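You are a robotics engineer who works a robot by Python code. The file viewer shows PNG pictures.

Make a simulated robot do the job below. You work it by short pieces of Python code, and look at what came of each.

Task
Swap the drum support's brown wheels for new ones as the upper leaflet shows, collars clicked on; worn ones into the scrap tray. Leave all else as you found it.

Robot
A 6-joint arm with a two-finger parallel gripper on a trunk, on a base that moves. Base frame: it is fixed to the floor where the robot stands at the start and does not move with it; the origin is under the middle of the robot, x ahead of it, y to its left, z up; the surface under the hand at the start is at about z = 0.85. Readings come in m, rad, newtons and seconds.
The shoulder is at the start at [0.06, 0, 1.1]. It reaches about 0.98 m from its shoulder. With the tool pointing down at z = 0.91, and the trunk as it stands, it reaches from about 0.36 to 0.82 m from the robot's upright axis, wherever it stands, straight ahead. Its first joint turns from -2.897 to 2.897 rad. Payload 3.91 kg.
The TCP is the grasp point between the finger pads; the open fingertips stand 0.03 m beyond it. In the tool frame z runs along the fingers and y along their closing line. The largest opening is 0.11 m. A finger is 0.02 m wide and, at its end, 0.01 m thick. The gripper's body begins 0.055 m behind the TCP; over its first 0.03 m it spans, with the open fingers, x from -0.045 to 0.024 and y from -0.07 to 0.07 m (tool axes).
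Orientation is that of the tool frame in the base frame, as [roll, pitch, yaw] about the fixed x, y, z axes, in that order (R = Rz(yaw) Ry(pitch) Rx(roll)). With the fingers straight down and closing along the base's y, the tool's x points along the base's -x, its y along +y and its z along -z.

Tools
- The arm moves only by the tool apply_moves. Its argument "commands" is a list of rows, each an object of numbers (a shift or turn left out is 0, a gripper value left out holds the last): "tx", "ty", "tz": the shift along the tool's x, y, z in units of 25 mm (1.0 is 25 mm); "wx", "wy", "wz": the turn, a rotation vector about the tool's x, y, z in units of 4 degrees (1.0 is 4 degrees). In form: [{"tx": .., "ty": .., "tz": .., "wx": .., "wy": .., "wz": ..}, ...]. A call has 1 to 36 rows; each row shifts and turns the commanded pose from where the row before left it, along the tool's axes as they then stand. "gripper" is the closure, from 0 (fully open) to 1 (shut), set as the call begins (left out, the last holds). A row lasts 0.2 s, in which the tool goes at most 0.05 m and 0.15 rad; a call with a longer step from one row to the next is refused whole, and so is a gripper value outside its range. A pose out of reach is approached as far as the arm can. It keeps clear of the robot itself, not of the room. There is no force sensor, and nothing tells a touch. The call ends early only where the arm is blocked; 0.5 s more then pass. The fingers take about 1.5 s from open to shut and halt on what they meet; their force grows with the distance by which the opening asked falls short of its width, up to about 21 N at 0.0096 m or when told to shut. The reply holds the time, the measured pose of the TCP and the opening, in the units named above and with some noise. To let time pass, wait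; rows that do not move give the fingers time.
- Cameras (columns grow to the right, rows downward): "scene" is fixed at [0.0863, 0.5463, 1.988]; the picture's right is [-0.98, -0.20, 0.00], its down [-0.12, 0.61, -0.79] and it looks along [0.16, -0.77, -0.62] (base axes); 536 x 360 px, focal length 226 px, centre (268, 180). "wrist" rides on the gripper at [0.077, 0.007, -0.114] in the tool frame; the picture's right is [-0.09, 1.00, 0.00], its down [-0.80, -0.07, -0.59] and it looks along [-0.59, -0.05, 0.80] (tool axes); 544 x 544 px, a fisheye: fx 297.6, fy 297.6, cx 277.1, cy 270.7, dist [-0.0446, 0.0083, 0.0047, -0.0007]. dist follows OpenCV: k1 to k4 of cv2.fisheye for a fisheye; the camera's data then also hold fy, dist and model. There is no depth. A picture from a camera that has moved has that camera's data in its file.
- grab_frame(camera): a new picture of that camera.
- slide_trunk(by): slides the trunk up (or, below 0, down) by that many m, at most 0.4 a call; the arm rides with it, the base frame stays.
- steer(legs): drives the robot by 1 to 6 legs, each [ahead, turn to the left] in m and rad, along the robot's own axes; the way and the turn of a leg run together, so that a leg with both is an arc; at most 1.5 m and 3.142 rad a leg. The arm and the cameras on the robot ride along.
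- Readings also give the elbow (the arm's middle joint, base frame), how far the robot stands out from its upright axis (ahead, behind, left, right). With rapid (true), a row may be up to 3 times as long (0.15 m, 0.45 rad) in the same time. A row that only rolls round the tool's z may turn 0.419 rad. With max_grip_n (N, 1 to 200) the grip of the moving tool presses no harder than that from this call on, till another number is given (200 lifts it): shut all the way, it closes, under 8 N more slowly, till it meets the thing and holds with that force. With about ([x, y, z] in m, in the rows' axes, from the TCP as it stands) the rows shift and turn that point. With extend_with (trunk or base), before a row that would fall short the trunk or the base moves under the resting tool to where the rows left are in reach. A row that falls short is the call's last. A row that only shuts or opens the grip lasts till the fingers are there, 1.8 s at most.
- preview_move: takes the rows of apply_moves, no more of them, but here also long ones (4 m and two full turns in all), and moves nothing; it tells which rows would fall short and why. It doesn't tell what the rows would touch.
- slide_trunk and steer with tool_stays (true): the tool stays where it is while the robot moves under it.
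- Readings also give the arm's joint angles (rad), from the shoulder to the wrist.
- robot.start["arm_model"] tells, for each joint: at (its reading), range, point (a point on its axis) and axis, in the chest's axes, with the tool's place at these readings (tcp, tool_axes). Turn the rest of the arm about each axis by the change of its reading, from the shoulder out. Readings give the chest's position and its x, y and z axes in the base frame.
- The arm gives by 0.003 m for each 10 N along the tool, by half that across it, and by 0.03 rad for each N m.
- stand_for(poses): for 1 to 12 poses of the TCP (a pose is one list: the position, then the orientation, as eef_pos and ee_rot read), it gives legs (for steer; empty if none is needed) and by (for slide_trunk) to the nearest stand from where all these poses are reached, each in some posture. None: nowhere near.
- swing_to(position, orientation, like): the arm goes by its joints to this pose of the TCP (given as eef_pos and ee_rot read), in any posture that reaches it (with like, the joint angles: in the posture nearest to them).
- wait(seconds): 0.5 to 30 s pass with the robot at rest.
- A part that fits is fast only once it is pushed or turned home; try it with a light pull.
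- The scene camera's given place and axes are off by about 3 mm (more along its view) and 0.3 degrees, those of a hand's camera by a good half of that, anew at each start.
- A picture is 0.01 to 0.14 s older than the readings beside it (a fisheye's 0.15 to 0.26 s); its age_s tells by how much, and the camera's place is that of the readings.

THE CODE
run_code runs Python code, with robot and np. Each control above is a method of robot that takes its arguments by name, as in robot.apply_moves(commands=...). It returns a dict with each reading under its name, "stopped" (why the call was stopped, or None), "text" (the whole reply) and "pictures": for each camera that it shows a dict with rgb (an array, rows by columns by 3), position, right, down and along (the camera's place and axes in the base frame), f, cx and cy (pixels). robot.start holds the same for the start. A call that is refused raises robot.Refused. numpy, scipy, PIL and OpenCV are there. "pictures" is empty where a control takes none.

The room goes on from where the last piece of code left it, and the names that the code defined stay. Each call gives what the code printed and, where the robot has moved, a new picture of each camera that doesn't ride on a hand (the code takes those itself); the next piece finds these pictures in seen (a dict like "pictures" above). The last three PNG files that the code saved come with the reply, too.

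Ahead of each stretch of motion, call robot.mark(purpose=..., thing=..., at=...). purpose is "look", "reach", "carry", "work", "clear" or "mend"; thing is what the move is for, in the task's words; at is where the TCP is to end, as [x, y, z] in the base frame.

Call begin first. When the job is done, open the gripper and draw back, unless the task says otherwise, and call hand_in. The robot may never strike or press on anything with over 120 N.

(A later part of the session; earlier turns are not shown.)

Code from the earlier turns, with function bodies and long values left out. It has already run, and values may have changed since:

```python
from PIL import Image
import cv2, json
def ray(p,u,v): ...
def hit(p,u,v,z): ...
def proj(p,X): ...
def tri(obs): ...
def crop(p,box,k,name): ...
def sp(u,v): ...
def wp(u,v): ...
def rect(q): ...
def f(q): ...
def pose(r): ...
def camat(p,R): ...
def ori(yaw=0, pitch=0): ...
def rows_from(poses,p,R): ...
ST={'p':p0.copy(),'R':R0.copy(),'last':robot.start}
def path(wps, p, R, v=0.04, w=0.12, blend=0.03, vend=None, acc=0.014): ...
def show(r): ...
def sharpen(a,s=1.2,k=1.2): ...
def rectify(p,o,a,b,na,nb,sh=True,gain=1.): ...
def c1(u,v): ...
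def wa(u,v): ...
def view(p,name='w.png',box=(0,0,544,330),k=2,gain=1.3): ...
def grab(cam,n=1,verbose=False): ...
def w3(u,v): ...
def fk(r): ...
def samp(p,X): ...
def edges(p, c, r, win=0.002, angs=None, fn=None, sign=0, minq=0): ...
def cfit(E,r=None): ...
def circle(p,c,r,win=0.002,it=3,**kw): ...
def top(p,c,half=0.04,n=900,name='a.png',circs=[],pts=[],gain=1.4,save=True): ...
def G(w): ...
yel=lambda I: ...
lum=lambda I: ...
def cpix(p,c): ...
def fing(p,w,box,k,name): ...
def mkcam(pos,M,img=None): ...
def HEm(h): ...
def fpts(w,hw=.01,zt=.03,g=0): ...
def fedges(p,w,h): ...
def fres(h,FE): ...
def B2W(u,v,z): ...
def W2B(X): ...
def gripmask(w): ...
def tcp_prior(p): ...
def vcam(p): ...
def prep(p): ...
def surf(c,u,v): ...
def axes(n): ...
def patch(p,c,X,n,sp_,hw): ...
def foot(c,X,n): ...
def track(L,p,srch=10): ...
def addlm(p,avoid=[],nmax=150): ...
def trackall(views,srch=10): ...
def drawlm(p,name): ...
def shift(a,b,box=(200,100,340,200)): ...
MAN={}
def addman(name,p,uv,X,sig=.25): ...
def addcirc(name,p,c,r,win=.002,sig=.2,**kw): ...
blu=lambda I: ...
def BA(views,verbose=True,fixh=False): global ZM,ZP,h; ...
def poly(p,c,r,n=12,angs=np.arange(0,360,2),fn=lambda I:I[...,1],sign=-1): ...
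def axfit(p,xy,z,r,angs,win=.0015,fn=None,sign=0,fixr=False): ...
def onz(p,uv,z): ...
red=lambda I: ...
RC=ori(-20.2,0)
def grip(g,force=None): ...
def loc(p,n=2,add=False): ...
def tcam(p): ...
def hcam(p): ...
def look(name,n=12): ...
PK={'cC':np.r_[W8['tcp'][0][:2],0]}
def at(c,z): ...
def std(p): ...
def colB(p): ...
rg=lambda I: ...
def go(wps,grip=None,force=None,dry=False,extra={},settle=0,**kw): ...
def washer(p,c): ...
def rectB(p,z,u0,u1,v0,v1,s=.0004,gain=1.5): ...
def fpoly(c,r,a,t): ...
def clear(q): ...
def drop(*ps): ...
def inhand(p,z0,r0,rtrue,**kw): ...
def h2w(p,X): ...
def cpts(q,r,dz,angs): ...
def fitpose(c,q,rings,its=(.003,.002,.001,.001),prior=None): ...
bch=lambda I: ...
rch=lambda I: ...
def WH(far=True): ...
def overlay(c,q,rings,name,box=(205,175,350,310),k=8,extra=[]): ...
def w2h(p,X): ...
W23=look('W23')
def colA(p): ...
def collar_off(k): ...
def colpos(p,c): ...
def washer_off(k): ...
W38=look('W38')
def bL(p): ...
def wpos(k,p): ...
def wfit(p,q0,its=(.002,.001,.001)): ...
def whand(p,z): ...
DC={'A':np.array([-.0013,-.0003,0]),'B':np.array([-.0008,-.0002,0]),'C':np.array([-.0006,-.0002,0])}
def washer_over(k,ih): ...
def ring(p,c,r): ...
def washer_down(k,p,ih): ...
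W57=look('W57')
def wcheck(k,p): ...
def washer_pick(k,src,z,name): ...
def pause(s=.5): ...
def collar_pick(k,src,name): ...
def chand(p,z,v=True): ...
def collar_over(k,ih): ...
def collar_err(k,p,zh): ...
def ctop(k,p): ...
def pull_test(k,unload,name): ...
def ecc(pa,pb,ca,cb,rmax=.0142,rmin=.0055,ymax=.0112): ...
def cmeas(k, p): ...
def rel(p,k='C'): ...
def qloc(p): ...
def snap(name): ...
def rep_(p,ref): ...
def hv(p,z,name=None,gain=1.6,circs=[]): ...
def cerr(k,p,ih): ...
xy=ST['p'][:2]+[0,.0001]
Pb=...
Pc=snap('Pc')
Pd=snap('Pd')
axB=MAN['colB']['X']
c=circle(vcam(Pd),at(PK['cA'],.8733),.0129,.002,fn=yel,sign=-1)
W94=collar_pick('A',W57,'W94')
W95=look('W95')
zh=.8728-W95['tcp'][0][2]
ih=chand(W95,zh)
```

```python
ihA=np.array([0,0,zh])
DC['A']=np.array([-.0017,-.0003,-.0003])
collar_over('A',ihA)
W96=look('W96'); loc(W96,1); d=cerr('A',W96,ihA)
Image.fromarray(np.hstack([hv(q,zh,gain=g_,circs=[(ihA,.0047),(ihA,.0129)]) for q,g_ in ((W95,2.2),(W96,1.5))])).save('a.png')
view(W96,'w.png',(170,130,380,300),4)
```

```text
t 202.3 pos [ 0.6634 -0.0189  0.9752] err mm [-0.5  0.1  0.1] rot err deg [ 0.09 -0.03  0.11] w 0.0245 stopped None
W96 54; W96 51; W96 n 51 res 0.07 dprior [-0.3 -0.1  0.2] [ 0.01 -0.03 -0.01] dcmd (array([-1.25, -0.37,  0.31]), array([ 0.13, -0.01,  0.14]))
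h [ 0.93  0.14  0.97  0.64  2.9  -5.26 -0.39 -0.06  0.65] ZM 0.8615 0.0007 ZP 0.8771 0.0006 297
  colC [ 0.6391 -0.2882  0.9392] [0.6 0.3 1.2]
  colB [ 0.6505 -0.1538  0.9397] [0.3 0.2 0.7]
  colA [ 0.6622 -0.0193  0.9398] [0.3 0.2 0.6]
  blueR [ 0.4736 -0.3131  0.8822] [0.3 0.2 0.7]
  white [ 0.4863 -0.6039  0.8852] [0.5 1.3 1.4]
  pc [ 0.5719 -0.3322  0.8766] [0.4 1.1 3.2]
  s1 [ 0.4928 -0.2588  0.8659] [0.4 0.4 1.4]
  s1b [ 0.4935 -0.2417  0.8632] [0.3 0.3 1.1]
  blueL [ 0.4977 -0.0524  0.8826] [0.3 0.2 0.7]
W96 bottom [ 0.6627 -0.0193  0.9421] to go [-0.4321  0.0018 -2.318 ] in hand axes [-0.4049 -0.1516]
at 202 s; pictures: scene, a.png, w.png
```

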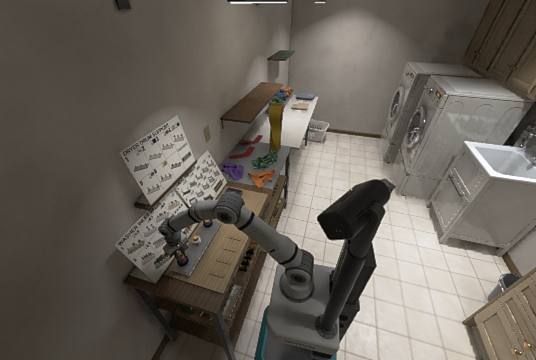

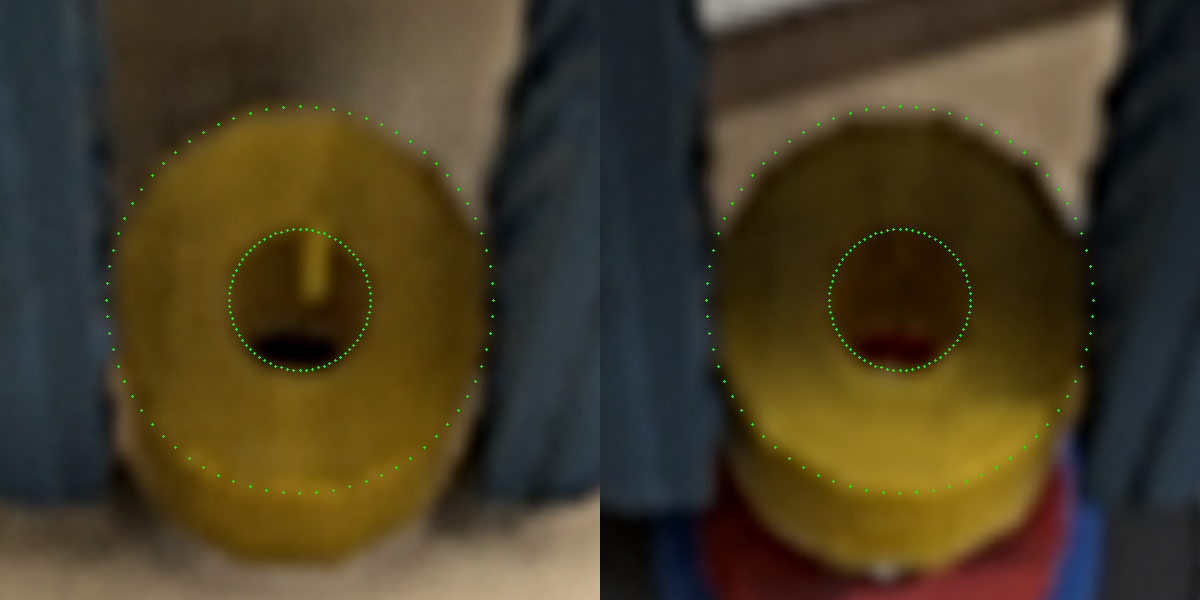

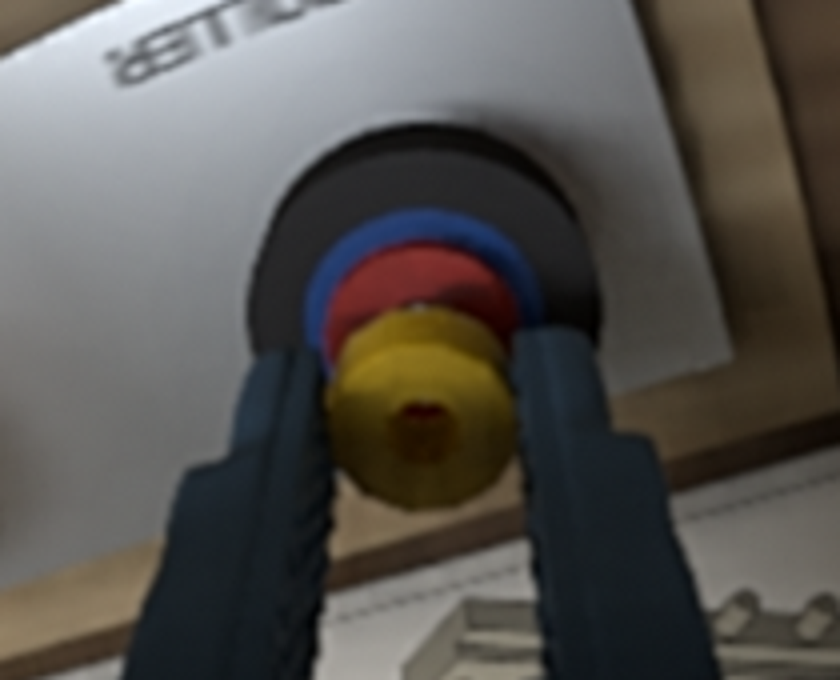

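```python
cmeas('A',W38); rel(W38,'A')
ax=MAN['colA']['X']; xy=ST['p'][:2]+[-.0001,0]
zseat=ax[2]-zh-.0002-.0003
robot.mark(purpose='work',thing='left collar onto its axle',at=[*xy,zseat-.005])
go([(np.r_[xy,zseat+.0045],RC,.004)],acc=.004,settle=1)
Pa=snap('Pa'); dz=Pa['tcp'][0][2]-ST['p'][2]; print('dz',dz*1000, Pa['tcp'][0], zseat)
view(Pa,'w.png',(170,130,380,300),4)
if dz<0.0024:
    go([(np.r_[xy,zseat-.005],RC,.003)],acc=.004,settle=2)
    Pb=snap('Pb'); cmeas('A',Pb); rel(Pb,'A')
    Image.fromarray(np.hstack([hv(Pa,zh,gain=1.5),hv(Pb,zh,gain=1.5,circs=[(ihA,.0047),(ihA,.0129)])])).save('a.png')
```

```text
W38 top z: near edge 0.9386 hole 0.9398 | hand x at -22.3: 3.19 | tcp [ 0.6603 -0.0185  0.9603] dz cmd 0.34
W38 ahead mm: hole 0.15 rim -0.57 pin 0.73 tcp [ 0.6603 -0.0185  0.9603] dz cmd 0.34
t 203.4 pos [ 0.6626 -0.0195  0.9659] err mm [-1.2 -0.5  0.8] rot err deg [ 0.1  -0.16  0.11] w 0.0245 stopped None
dz 1.0916462161996154 [ 0.662  -0.0194  0.9662] 0.9606366777991227
t 204.7 pos [ 0.6635 -0.0187  0.9621] err mm [-0.3  0.3  6.5] rot err deg [ 0.24 -0.27  0.17] w 0.0245 stopped None
Pb top z: near edge 0.9387 hole 0.9395 | hand x at -22.3: 0.39 | tcp [ 0.6623 -0.0193  0.9608] dz cmd 5.20
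Pb ahead mm: hole 0.18 rim -0.25 pin 0.49 tcp [ 0.6623 -0.0193  0.9608] dz cmd 5.20
at 205 s; pictures: scene, w.png, a.png
```

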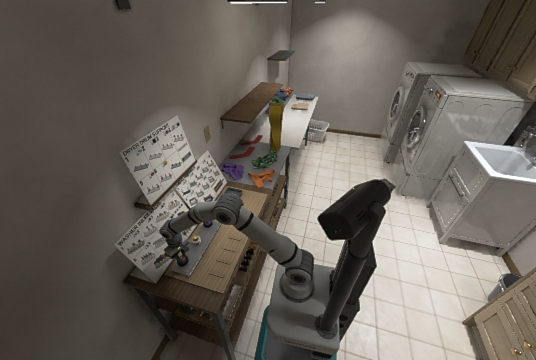

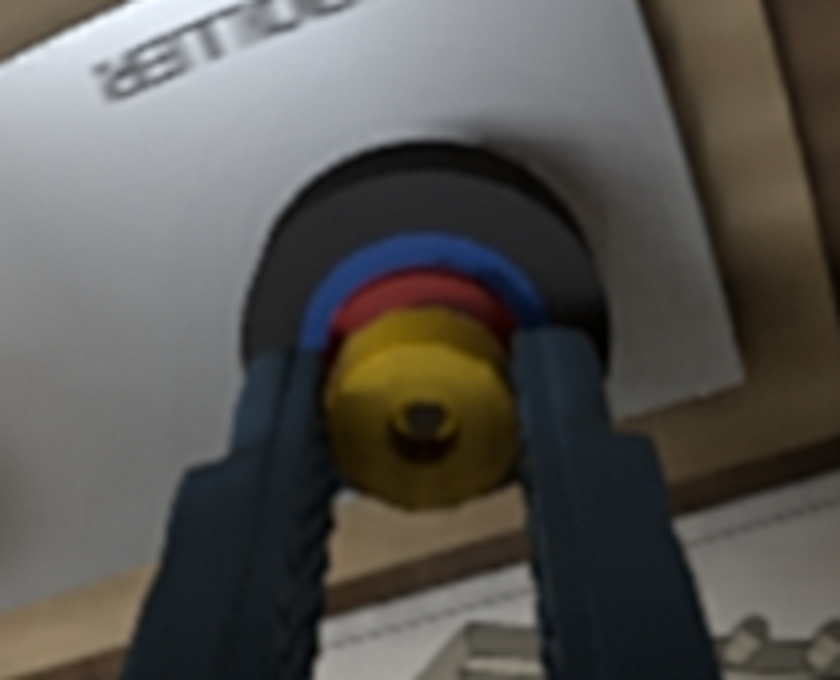

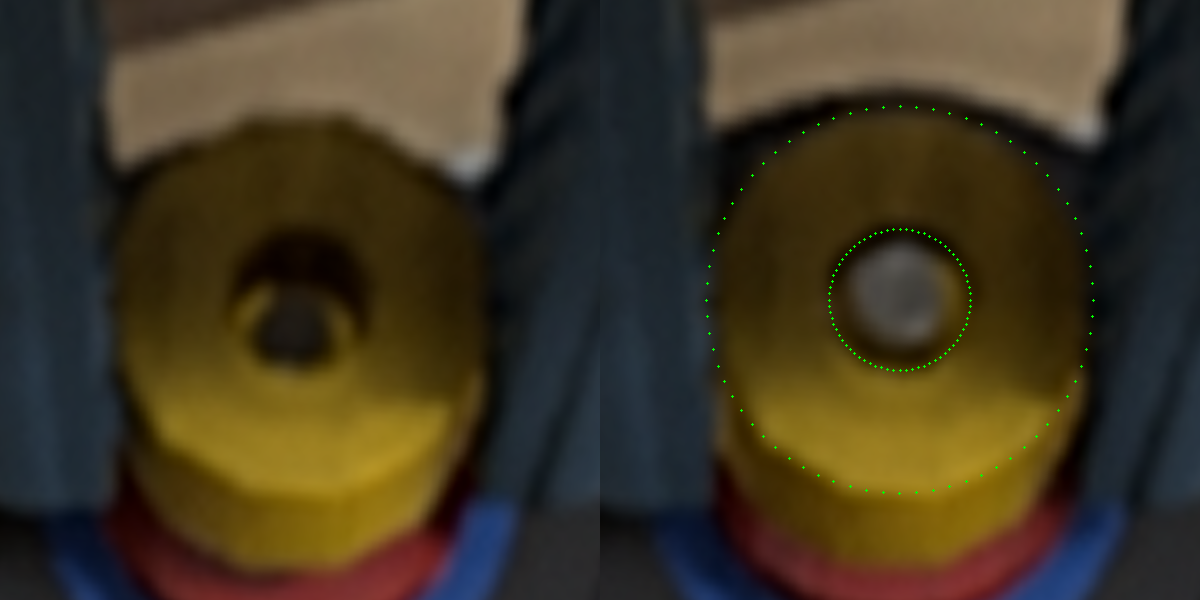

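```python
robot.mark(purpose='work',thing='left collar: light pull check',at=[*xy,.9616])
go([(np.r_[xy,.9616],RC,.003)],acc=.004,settle=2)
Pc=snap('Pc'); cmeas('A',Pc); rel(Pc,'A')
Image.fromarray(np.hstack([hv(Pb,zh,gain=1.5),hv(Pc,zh,gain=1.5,circs=[(ihA,.0047),(ihA,.0129)])])).save('a.png')
```

```text
t 205.8 pos [ 0.6635 -0.0187  0.9621] err mm [-0.3  0.3  0.5] rot err deg [ 0.17 -0.12  0.17] w 0.0245 stopped None
Pc top z: near edge 0.9390 hole 0.9395 | hand x at -22.3: 0.27 | tcp [ 0.6624 -0.0194  0.9609] dz cmd -0.70
Pc ahead mm: hole 0.23 rim -0.15 pin 0.59 tcp [ 0.6624 -0.0194  0.9609] dz cmd -0.70
at 206 s; pictures: scene, a.png
```

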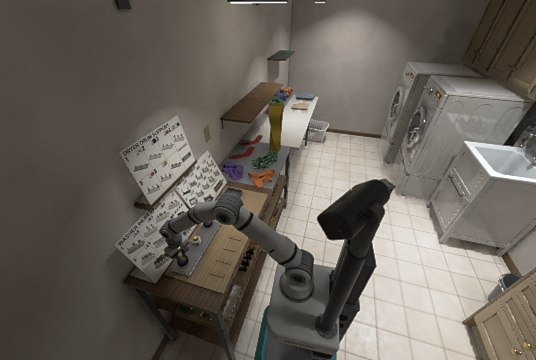

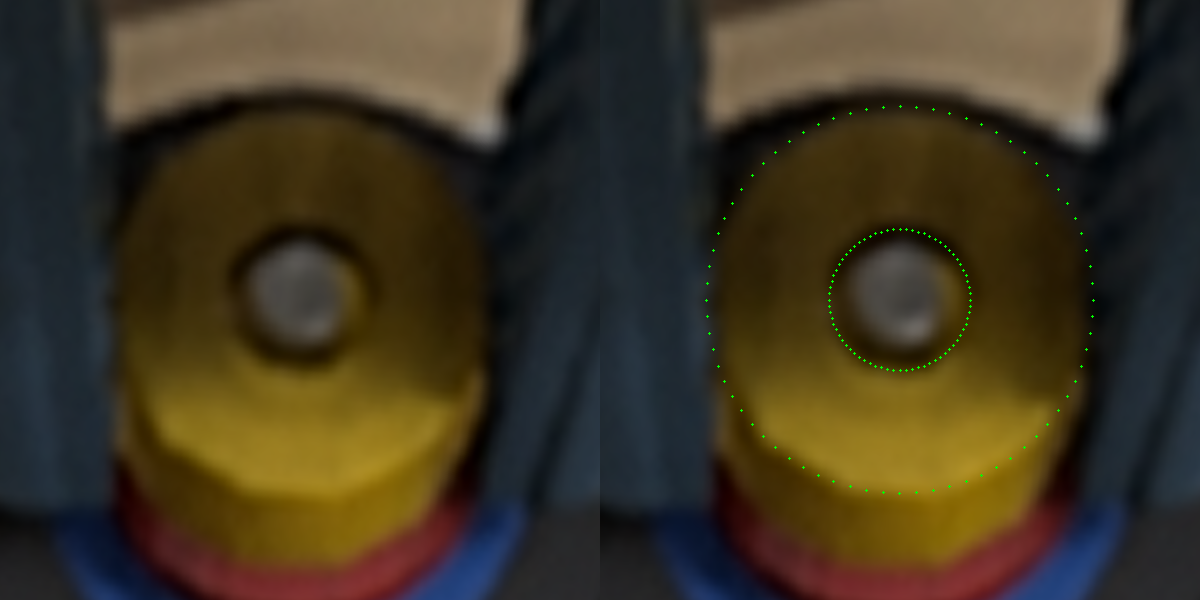

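```python
robot.mark(purpose='clear',thing='left collar',at=ST['p'].tolist())
grip(G(.046))
Pe=snap('Pe'); cmeas('A',Pe); rel(Pe,'A'); cmeas('A',W38); rel(W38,'A')
axA=MAN['colA']['X']
Image.fromarray(np.hstack([top(vcam(q),axA,half=.025,n=600,save=False,gain=1.5) for q in (W38,Pe)])).save('a.png')
view(Pe,'w.png',(0,0,544,400),2)
print(robot.start['eef_pos'],robot.start['ee_rot'])
```

```text
t 206.6 pos [ 0.6615 -0.0205  0.9618] err mm [-2.3 -1.5  0.2] rot err deg [ 0.17 -0.12  0.17] w 0.0466 stopped None
Pe top z: near edge 0.9388 hole 0.9420 | hand x at -22.3: 2.00 | tcp [ 0.6617 -0.0196  0.9616] dz cmd 0.02
Pe ahead mm: hole 0.12 rim -0.09 pin 0.58 tcp [ 0.6617 -0.0196  0.9616] dz cmd 0.02
W38 top z: near edge 0.9386 hole 0.9398 | hand x at -22.3: 3.19 | tcp [ 0.6603 -0.0185  0.9603] dz cmd 0.34
W38 ahead mm: hole 0.15 rim -0.57 pin 0.73 tcp [ 0.6603 -0.0185  0.9603] dz cmd 0.34
[0.3498, -0.1942, 1.1587] [-3.141, 0.0, -3.14]
at 207 s; pictures: scene, a.png, w.png
```

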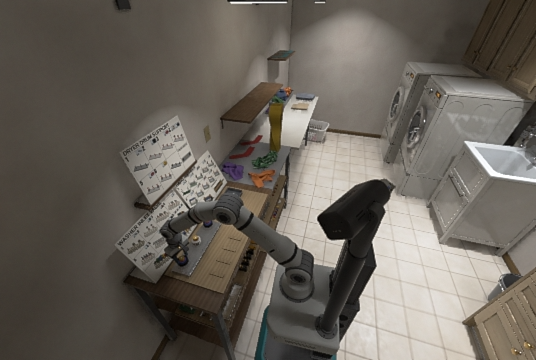

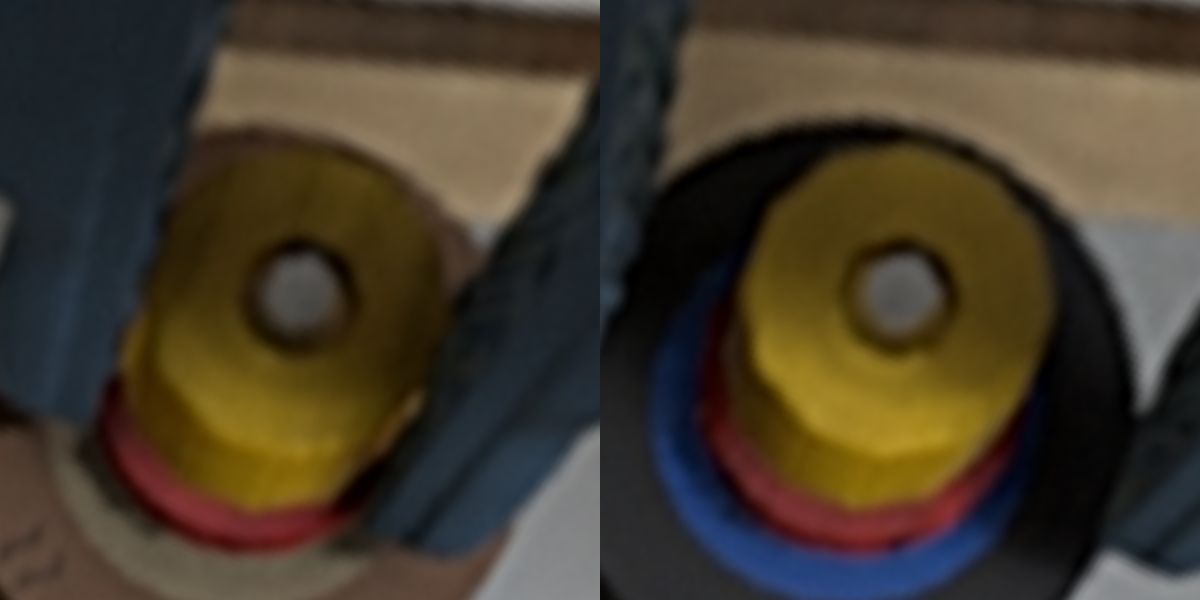

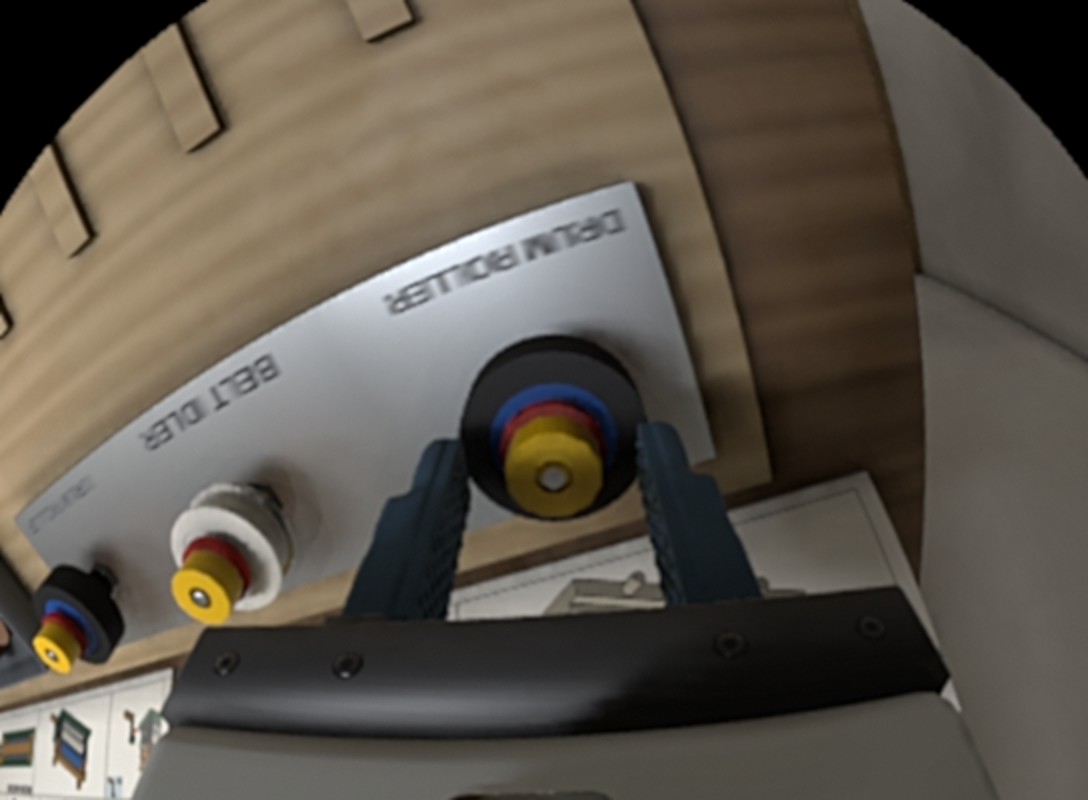

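```python
end=np.array([.55,-.17,1.10])
robot.mark(purpose='clear',thing='drum support',at=end.tolist())
go([(at(ST['p'],.985),RC,.02),(at(ST['p'],1.02),RC,.03),(end,ori(-5,0),.04)],grip=0,acc=.012,blend=.03,settle=2)
WF=look('WF'); drop(WF)
view(WF,'w.png',(0,0,544,400),2,1.3); view(WF,'w2.png',(130,150,430,320),4,1.3)
S=grab('scene',8); print(S.keys())
```

```text
t 209.3 pos [ 0.5488 -0.1718  1.0992] err mm [-1.2 -1.8 -0.8] rot err deg [0.28 0.15 0.15] w 0.11 stopped None
dict_keys(['position', 'right', 'down', 'along', 'f', 'cx', 'cy', 'age_s', 'rgb', 'f32'])
at 209 s; pictures: scene, w.png, w2.png
```

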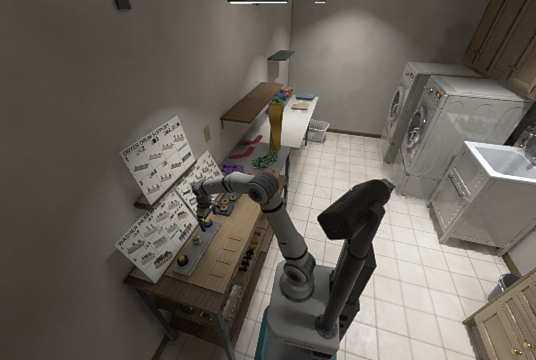

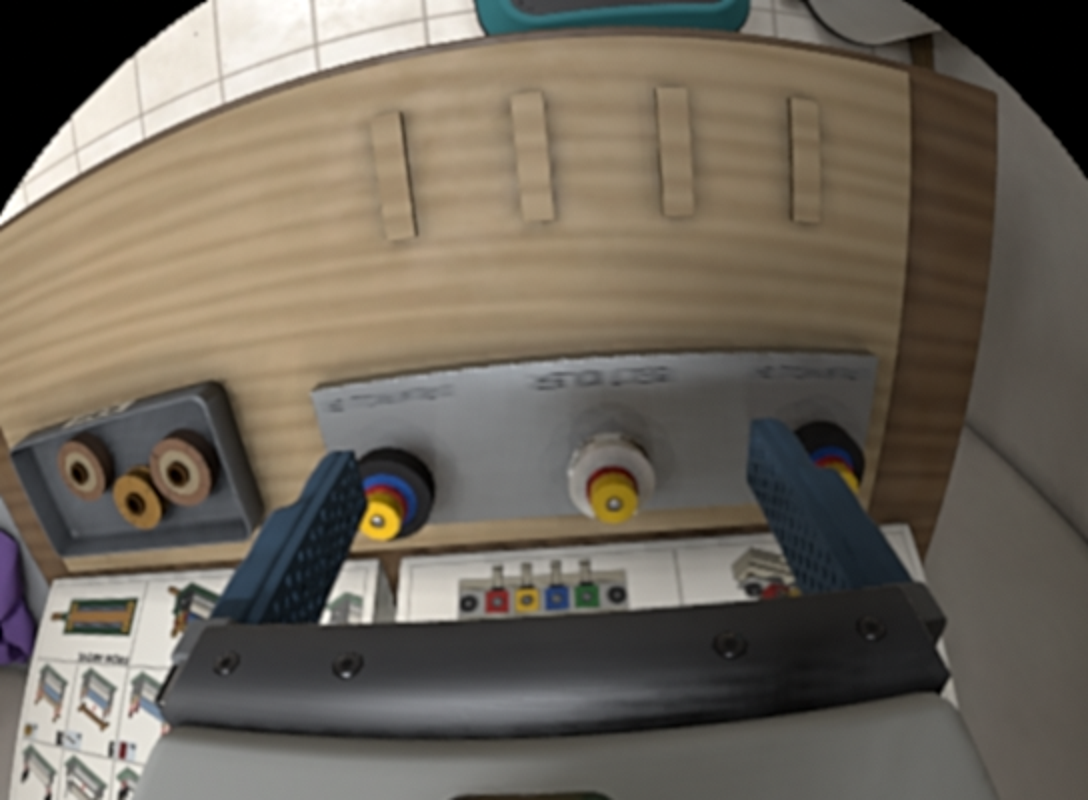

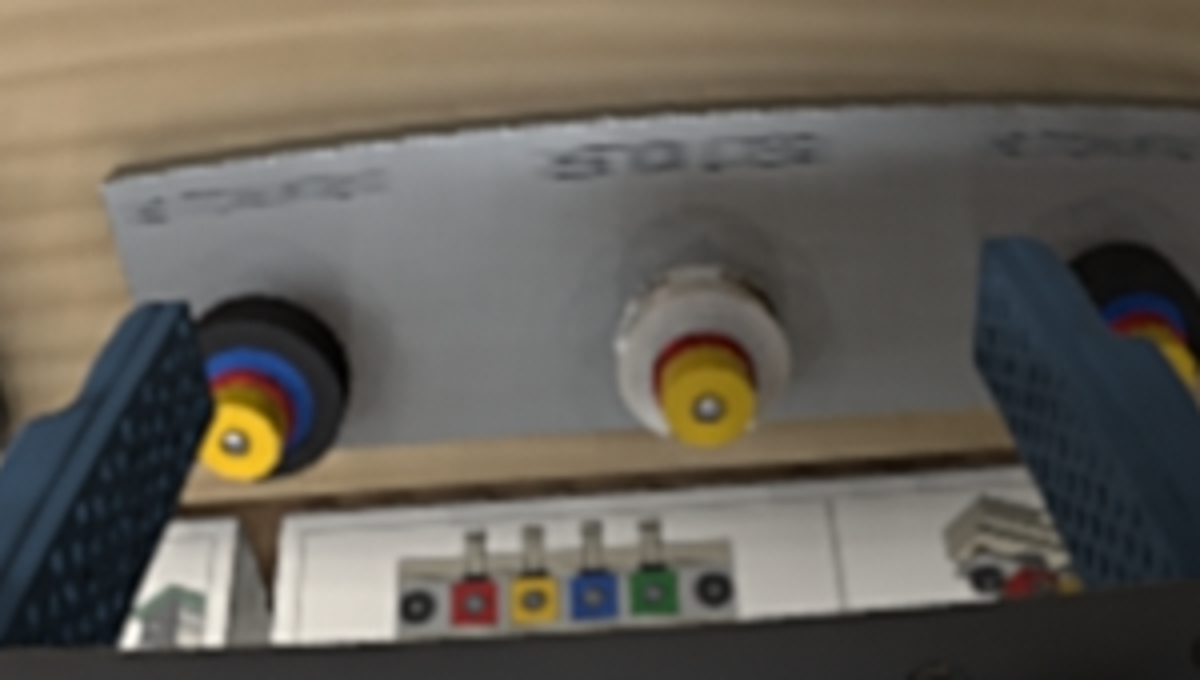

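```python
a=robot.start['pictures']['scene']['rgb']; b=np.clip(S['f32'],0,255).astype(np.uint8)
box=(100,100,300,340)
ims=[np.array(Image.fromarray(x).crop(box).resize((800,960),Image.BICUBIC)) for x in (a,b)]
Image.fromarray(np.clip(np.hstack(ims)*1.3,0,255).astype(np.uint8)).save('a.png')
df=np.abs(cv2.GaussianBlur(a.astype(np.float32),(0,0),.8)-cv2.GaussianBlur(b.astype(np.float32),(0,0),.8)).max(2)
Image.fromarray(np.clip(df*4,0,255).astype(np.uint8)).resize((1072,720)).save('d.png')
```

```text
at 209 s; pictures: a.png, d.png
```

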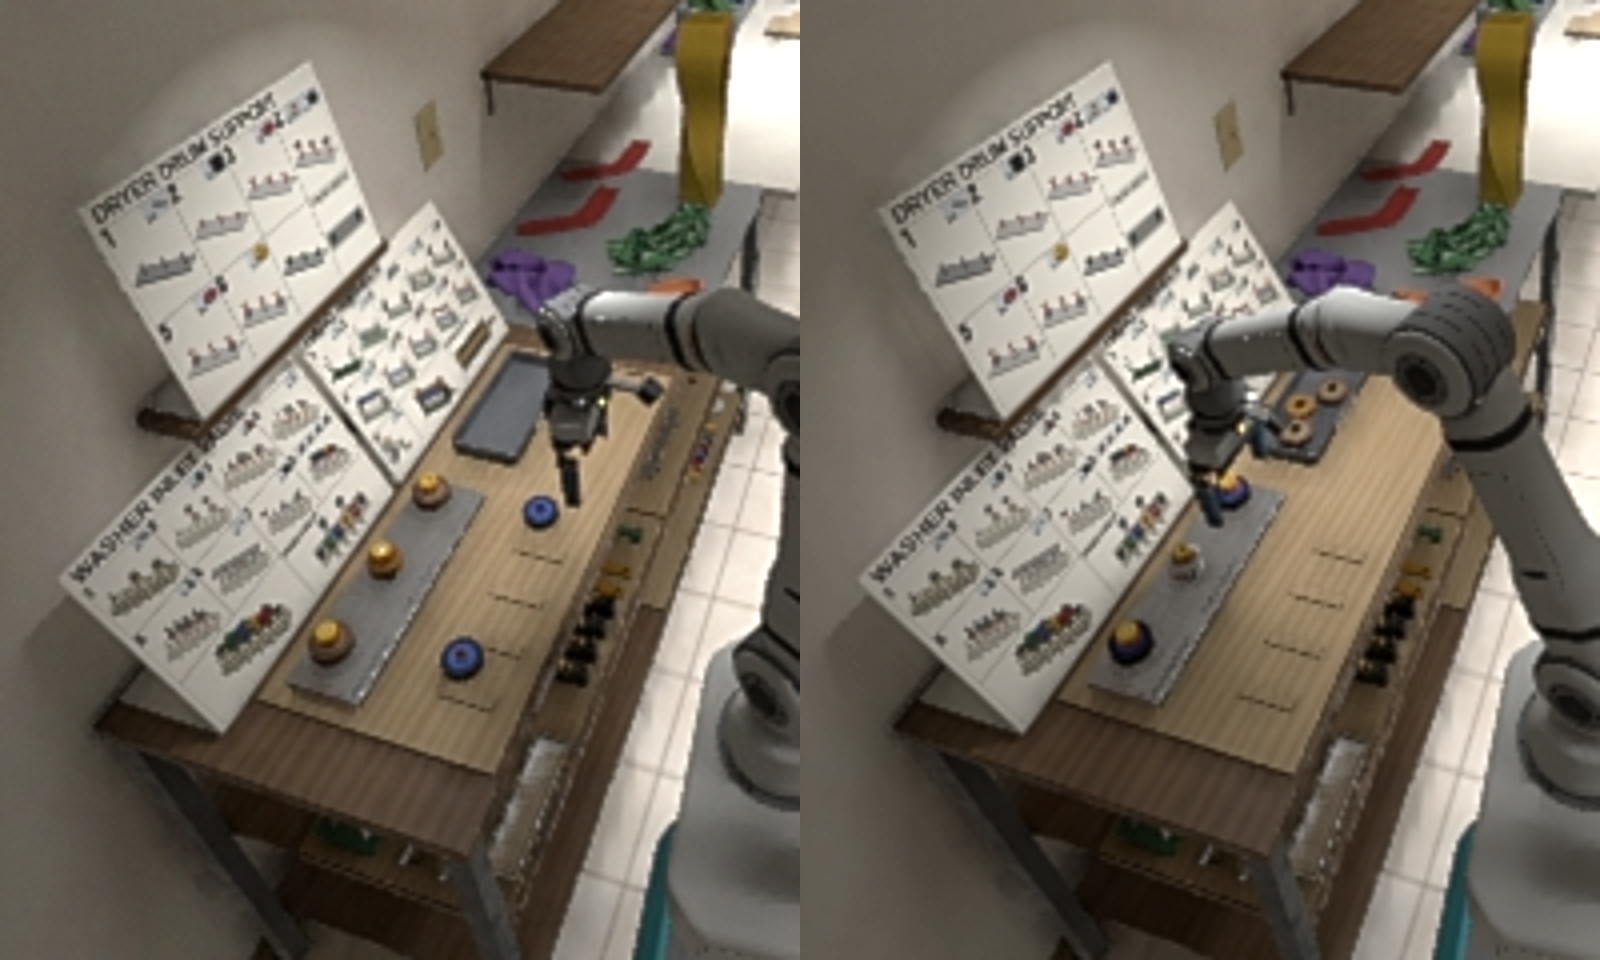

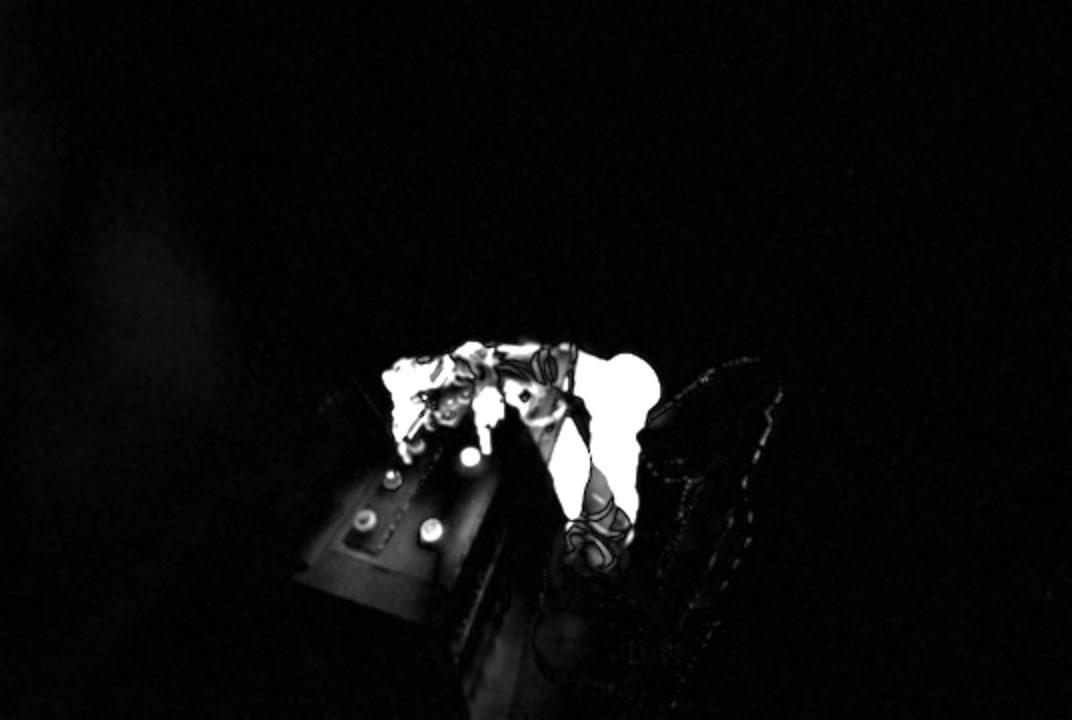

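Request:
hand_in()

```text
Handed in.
```

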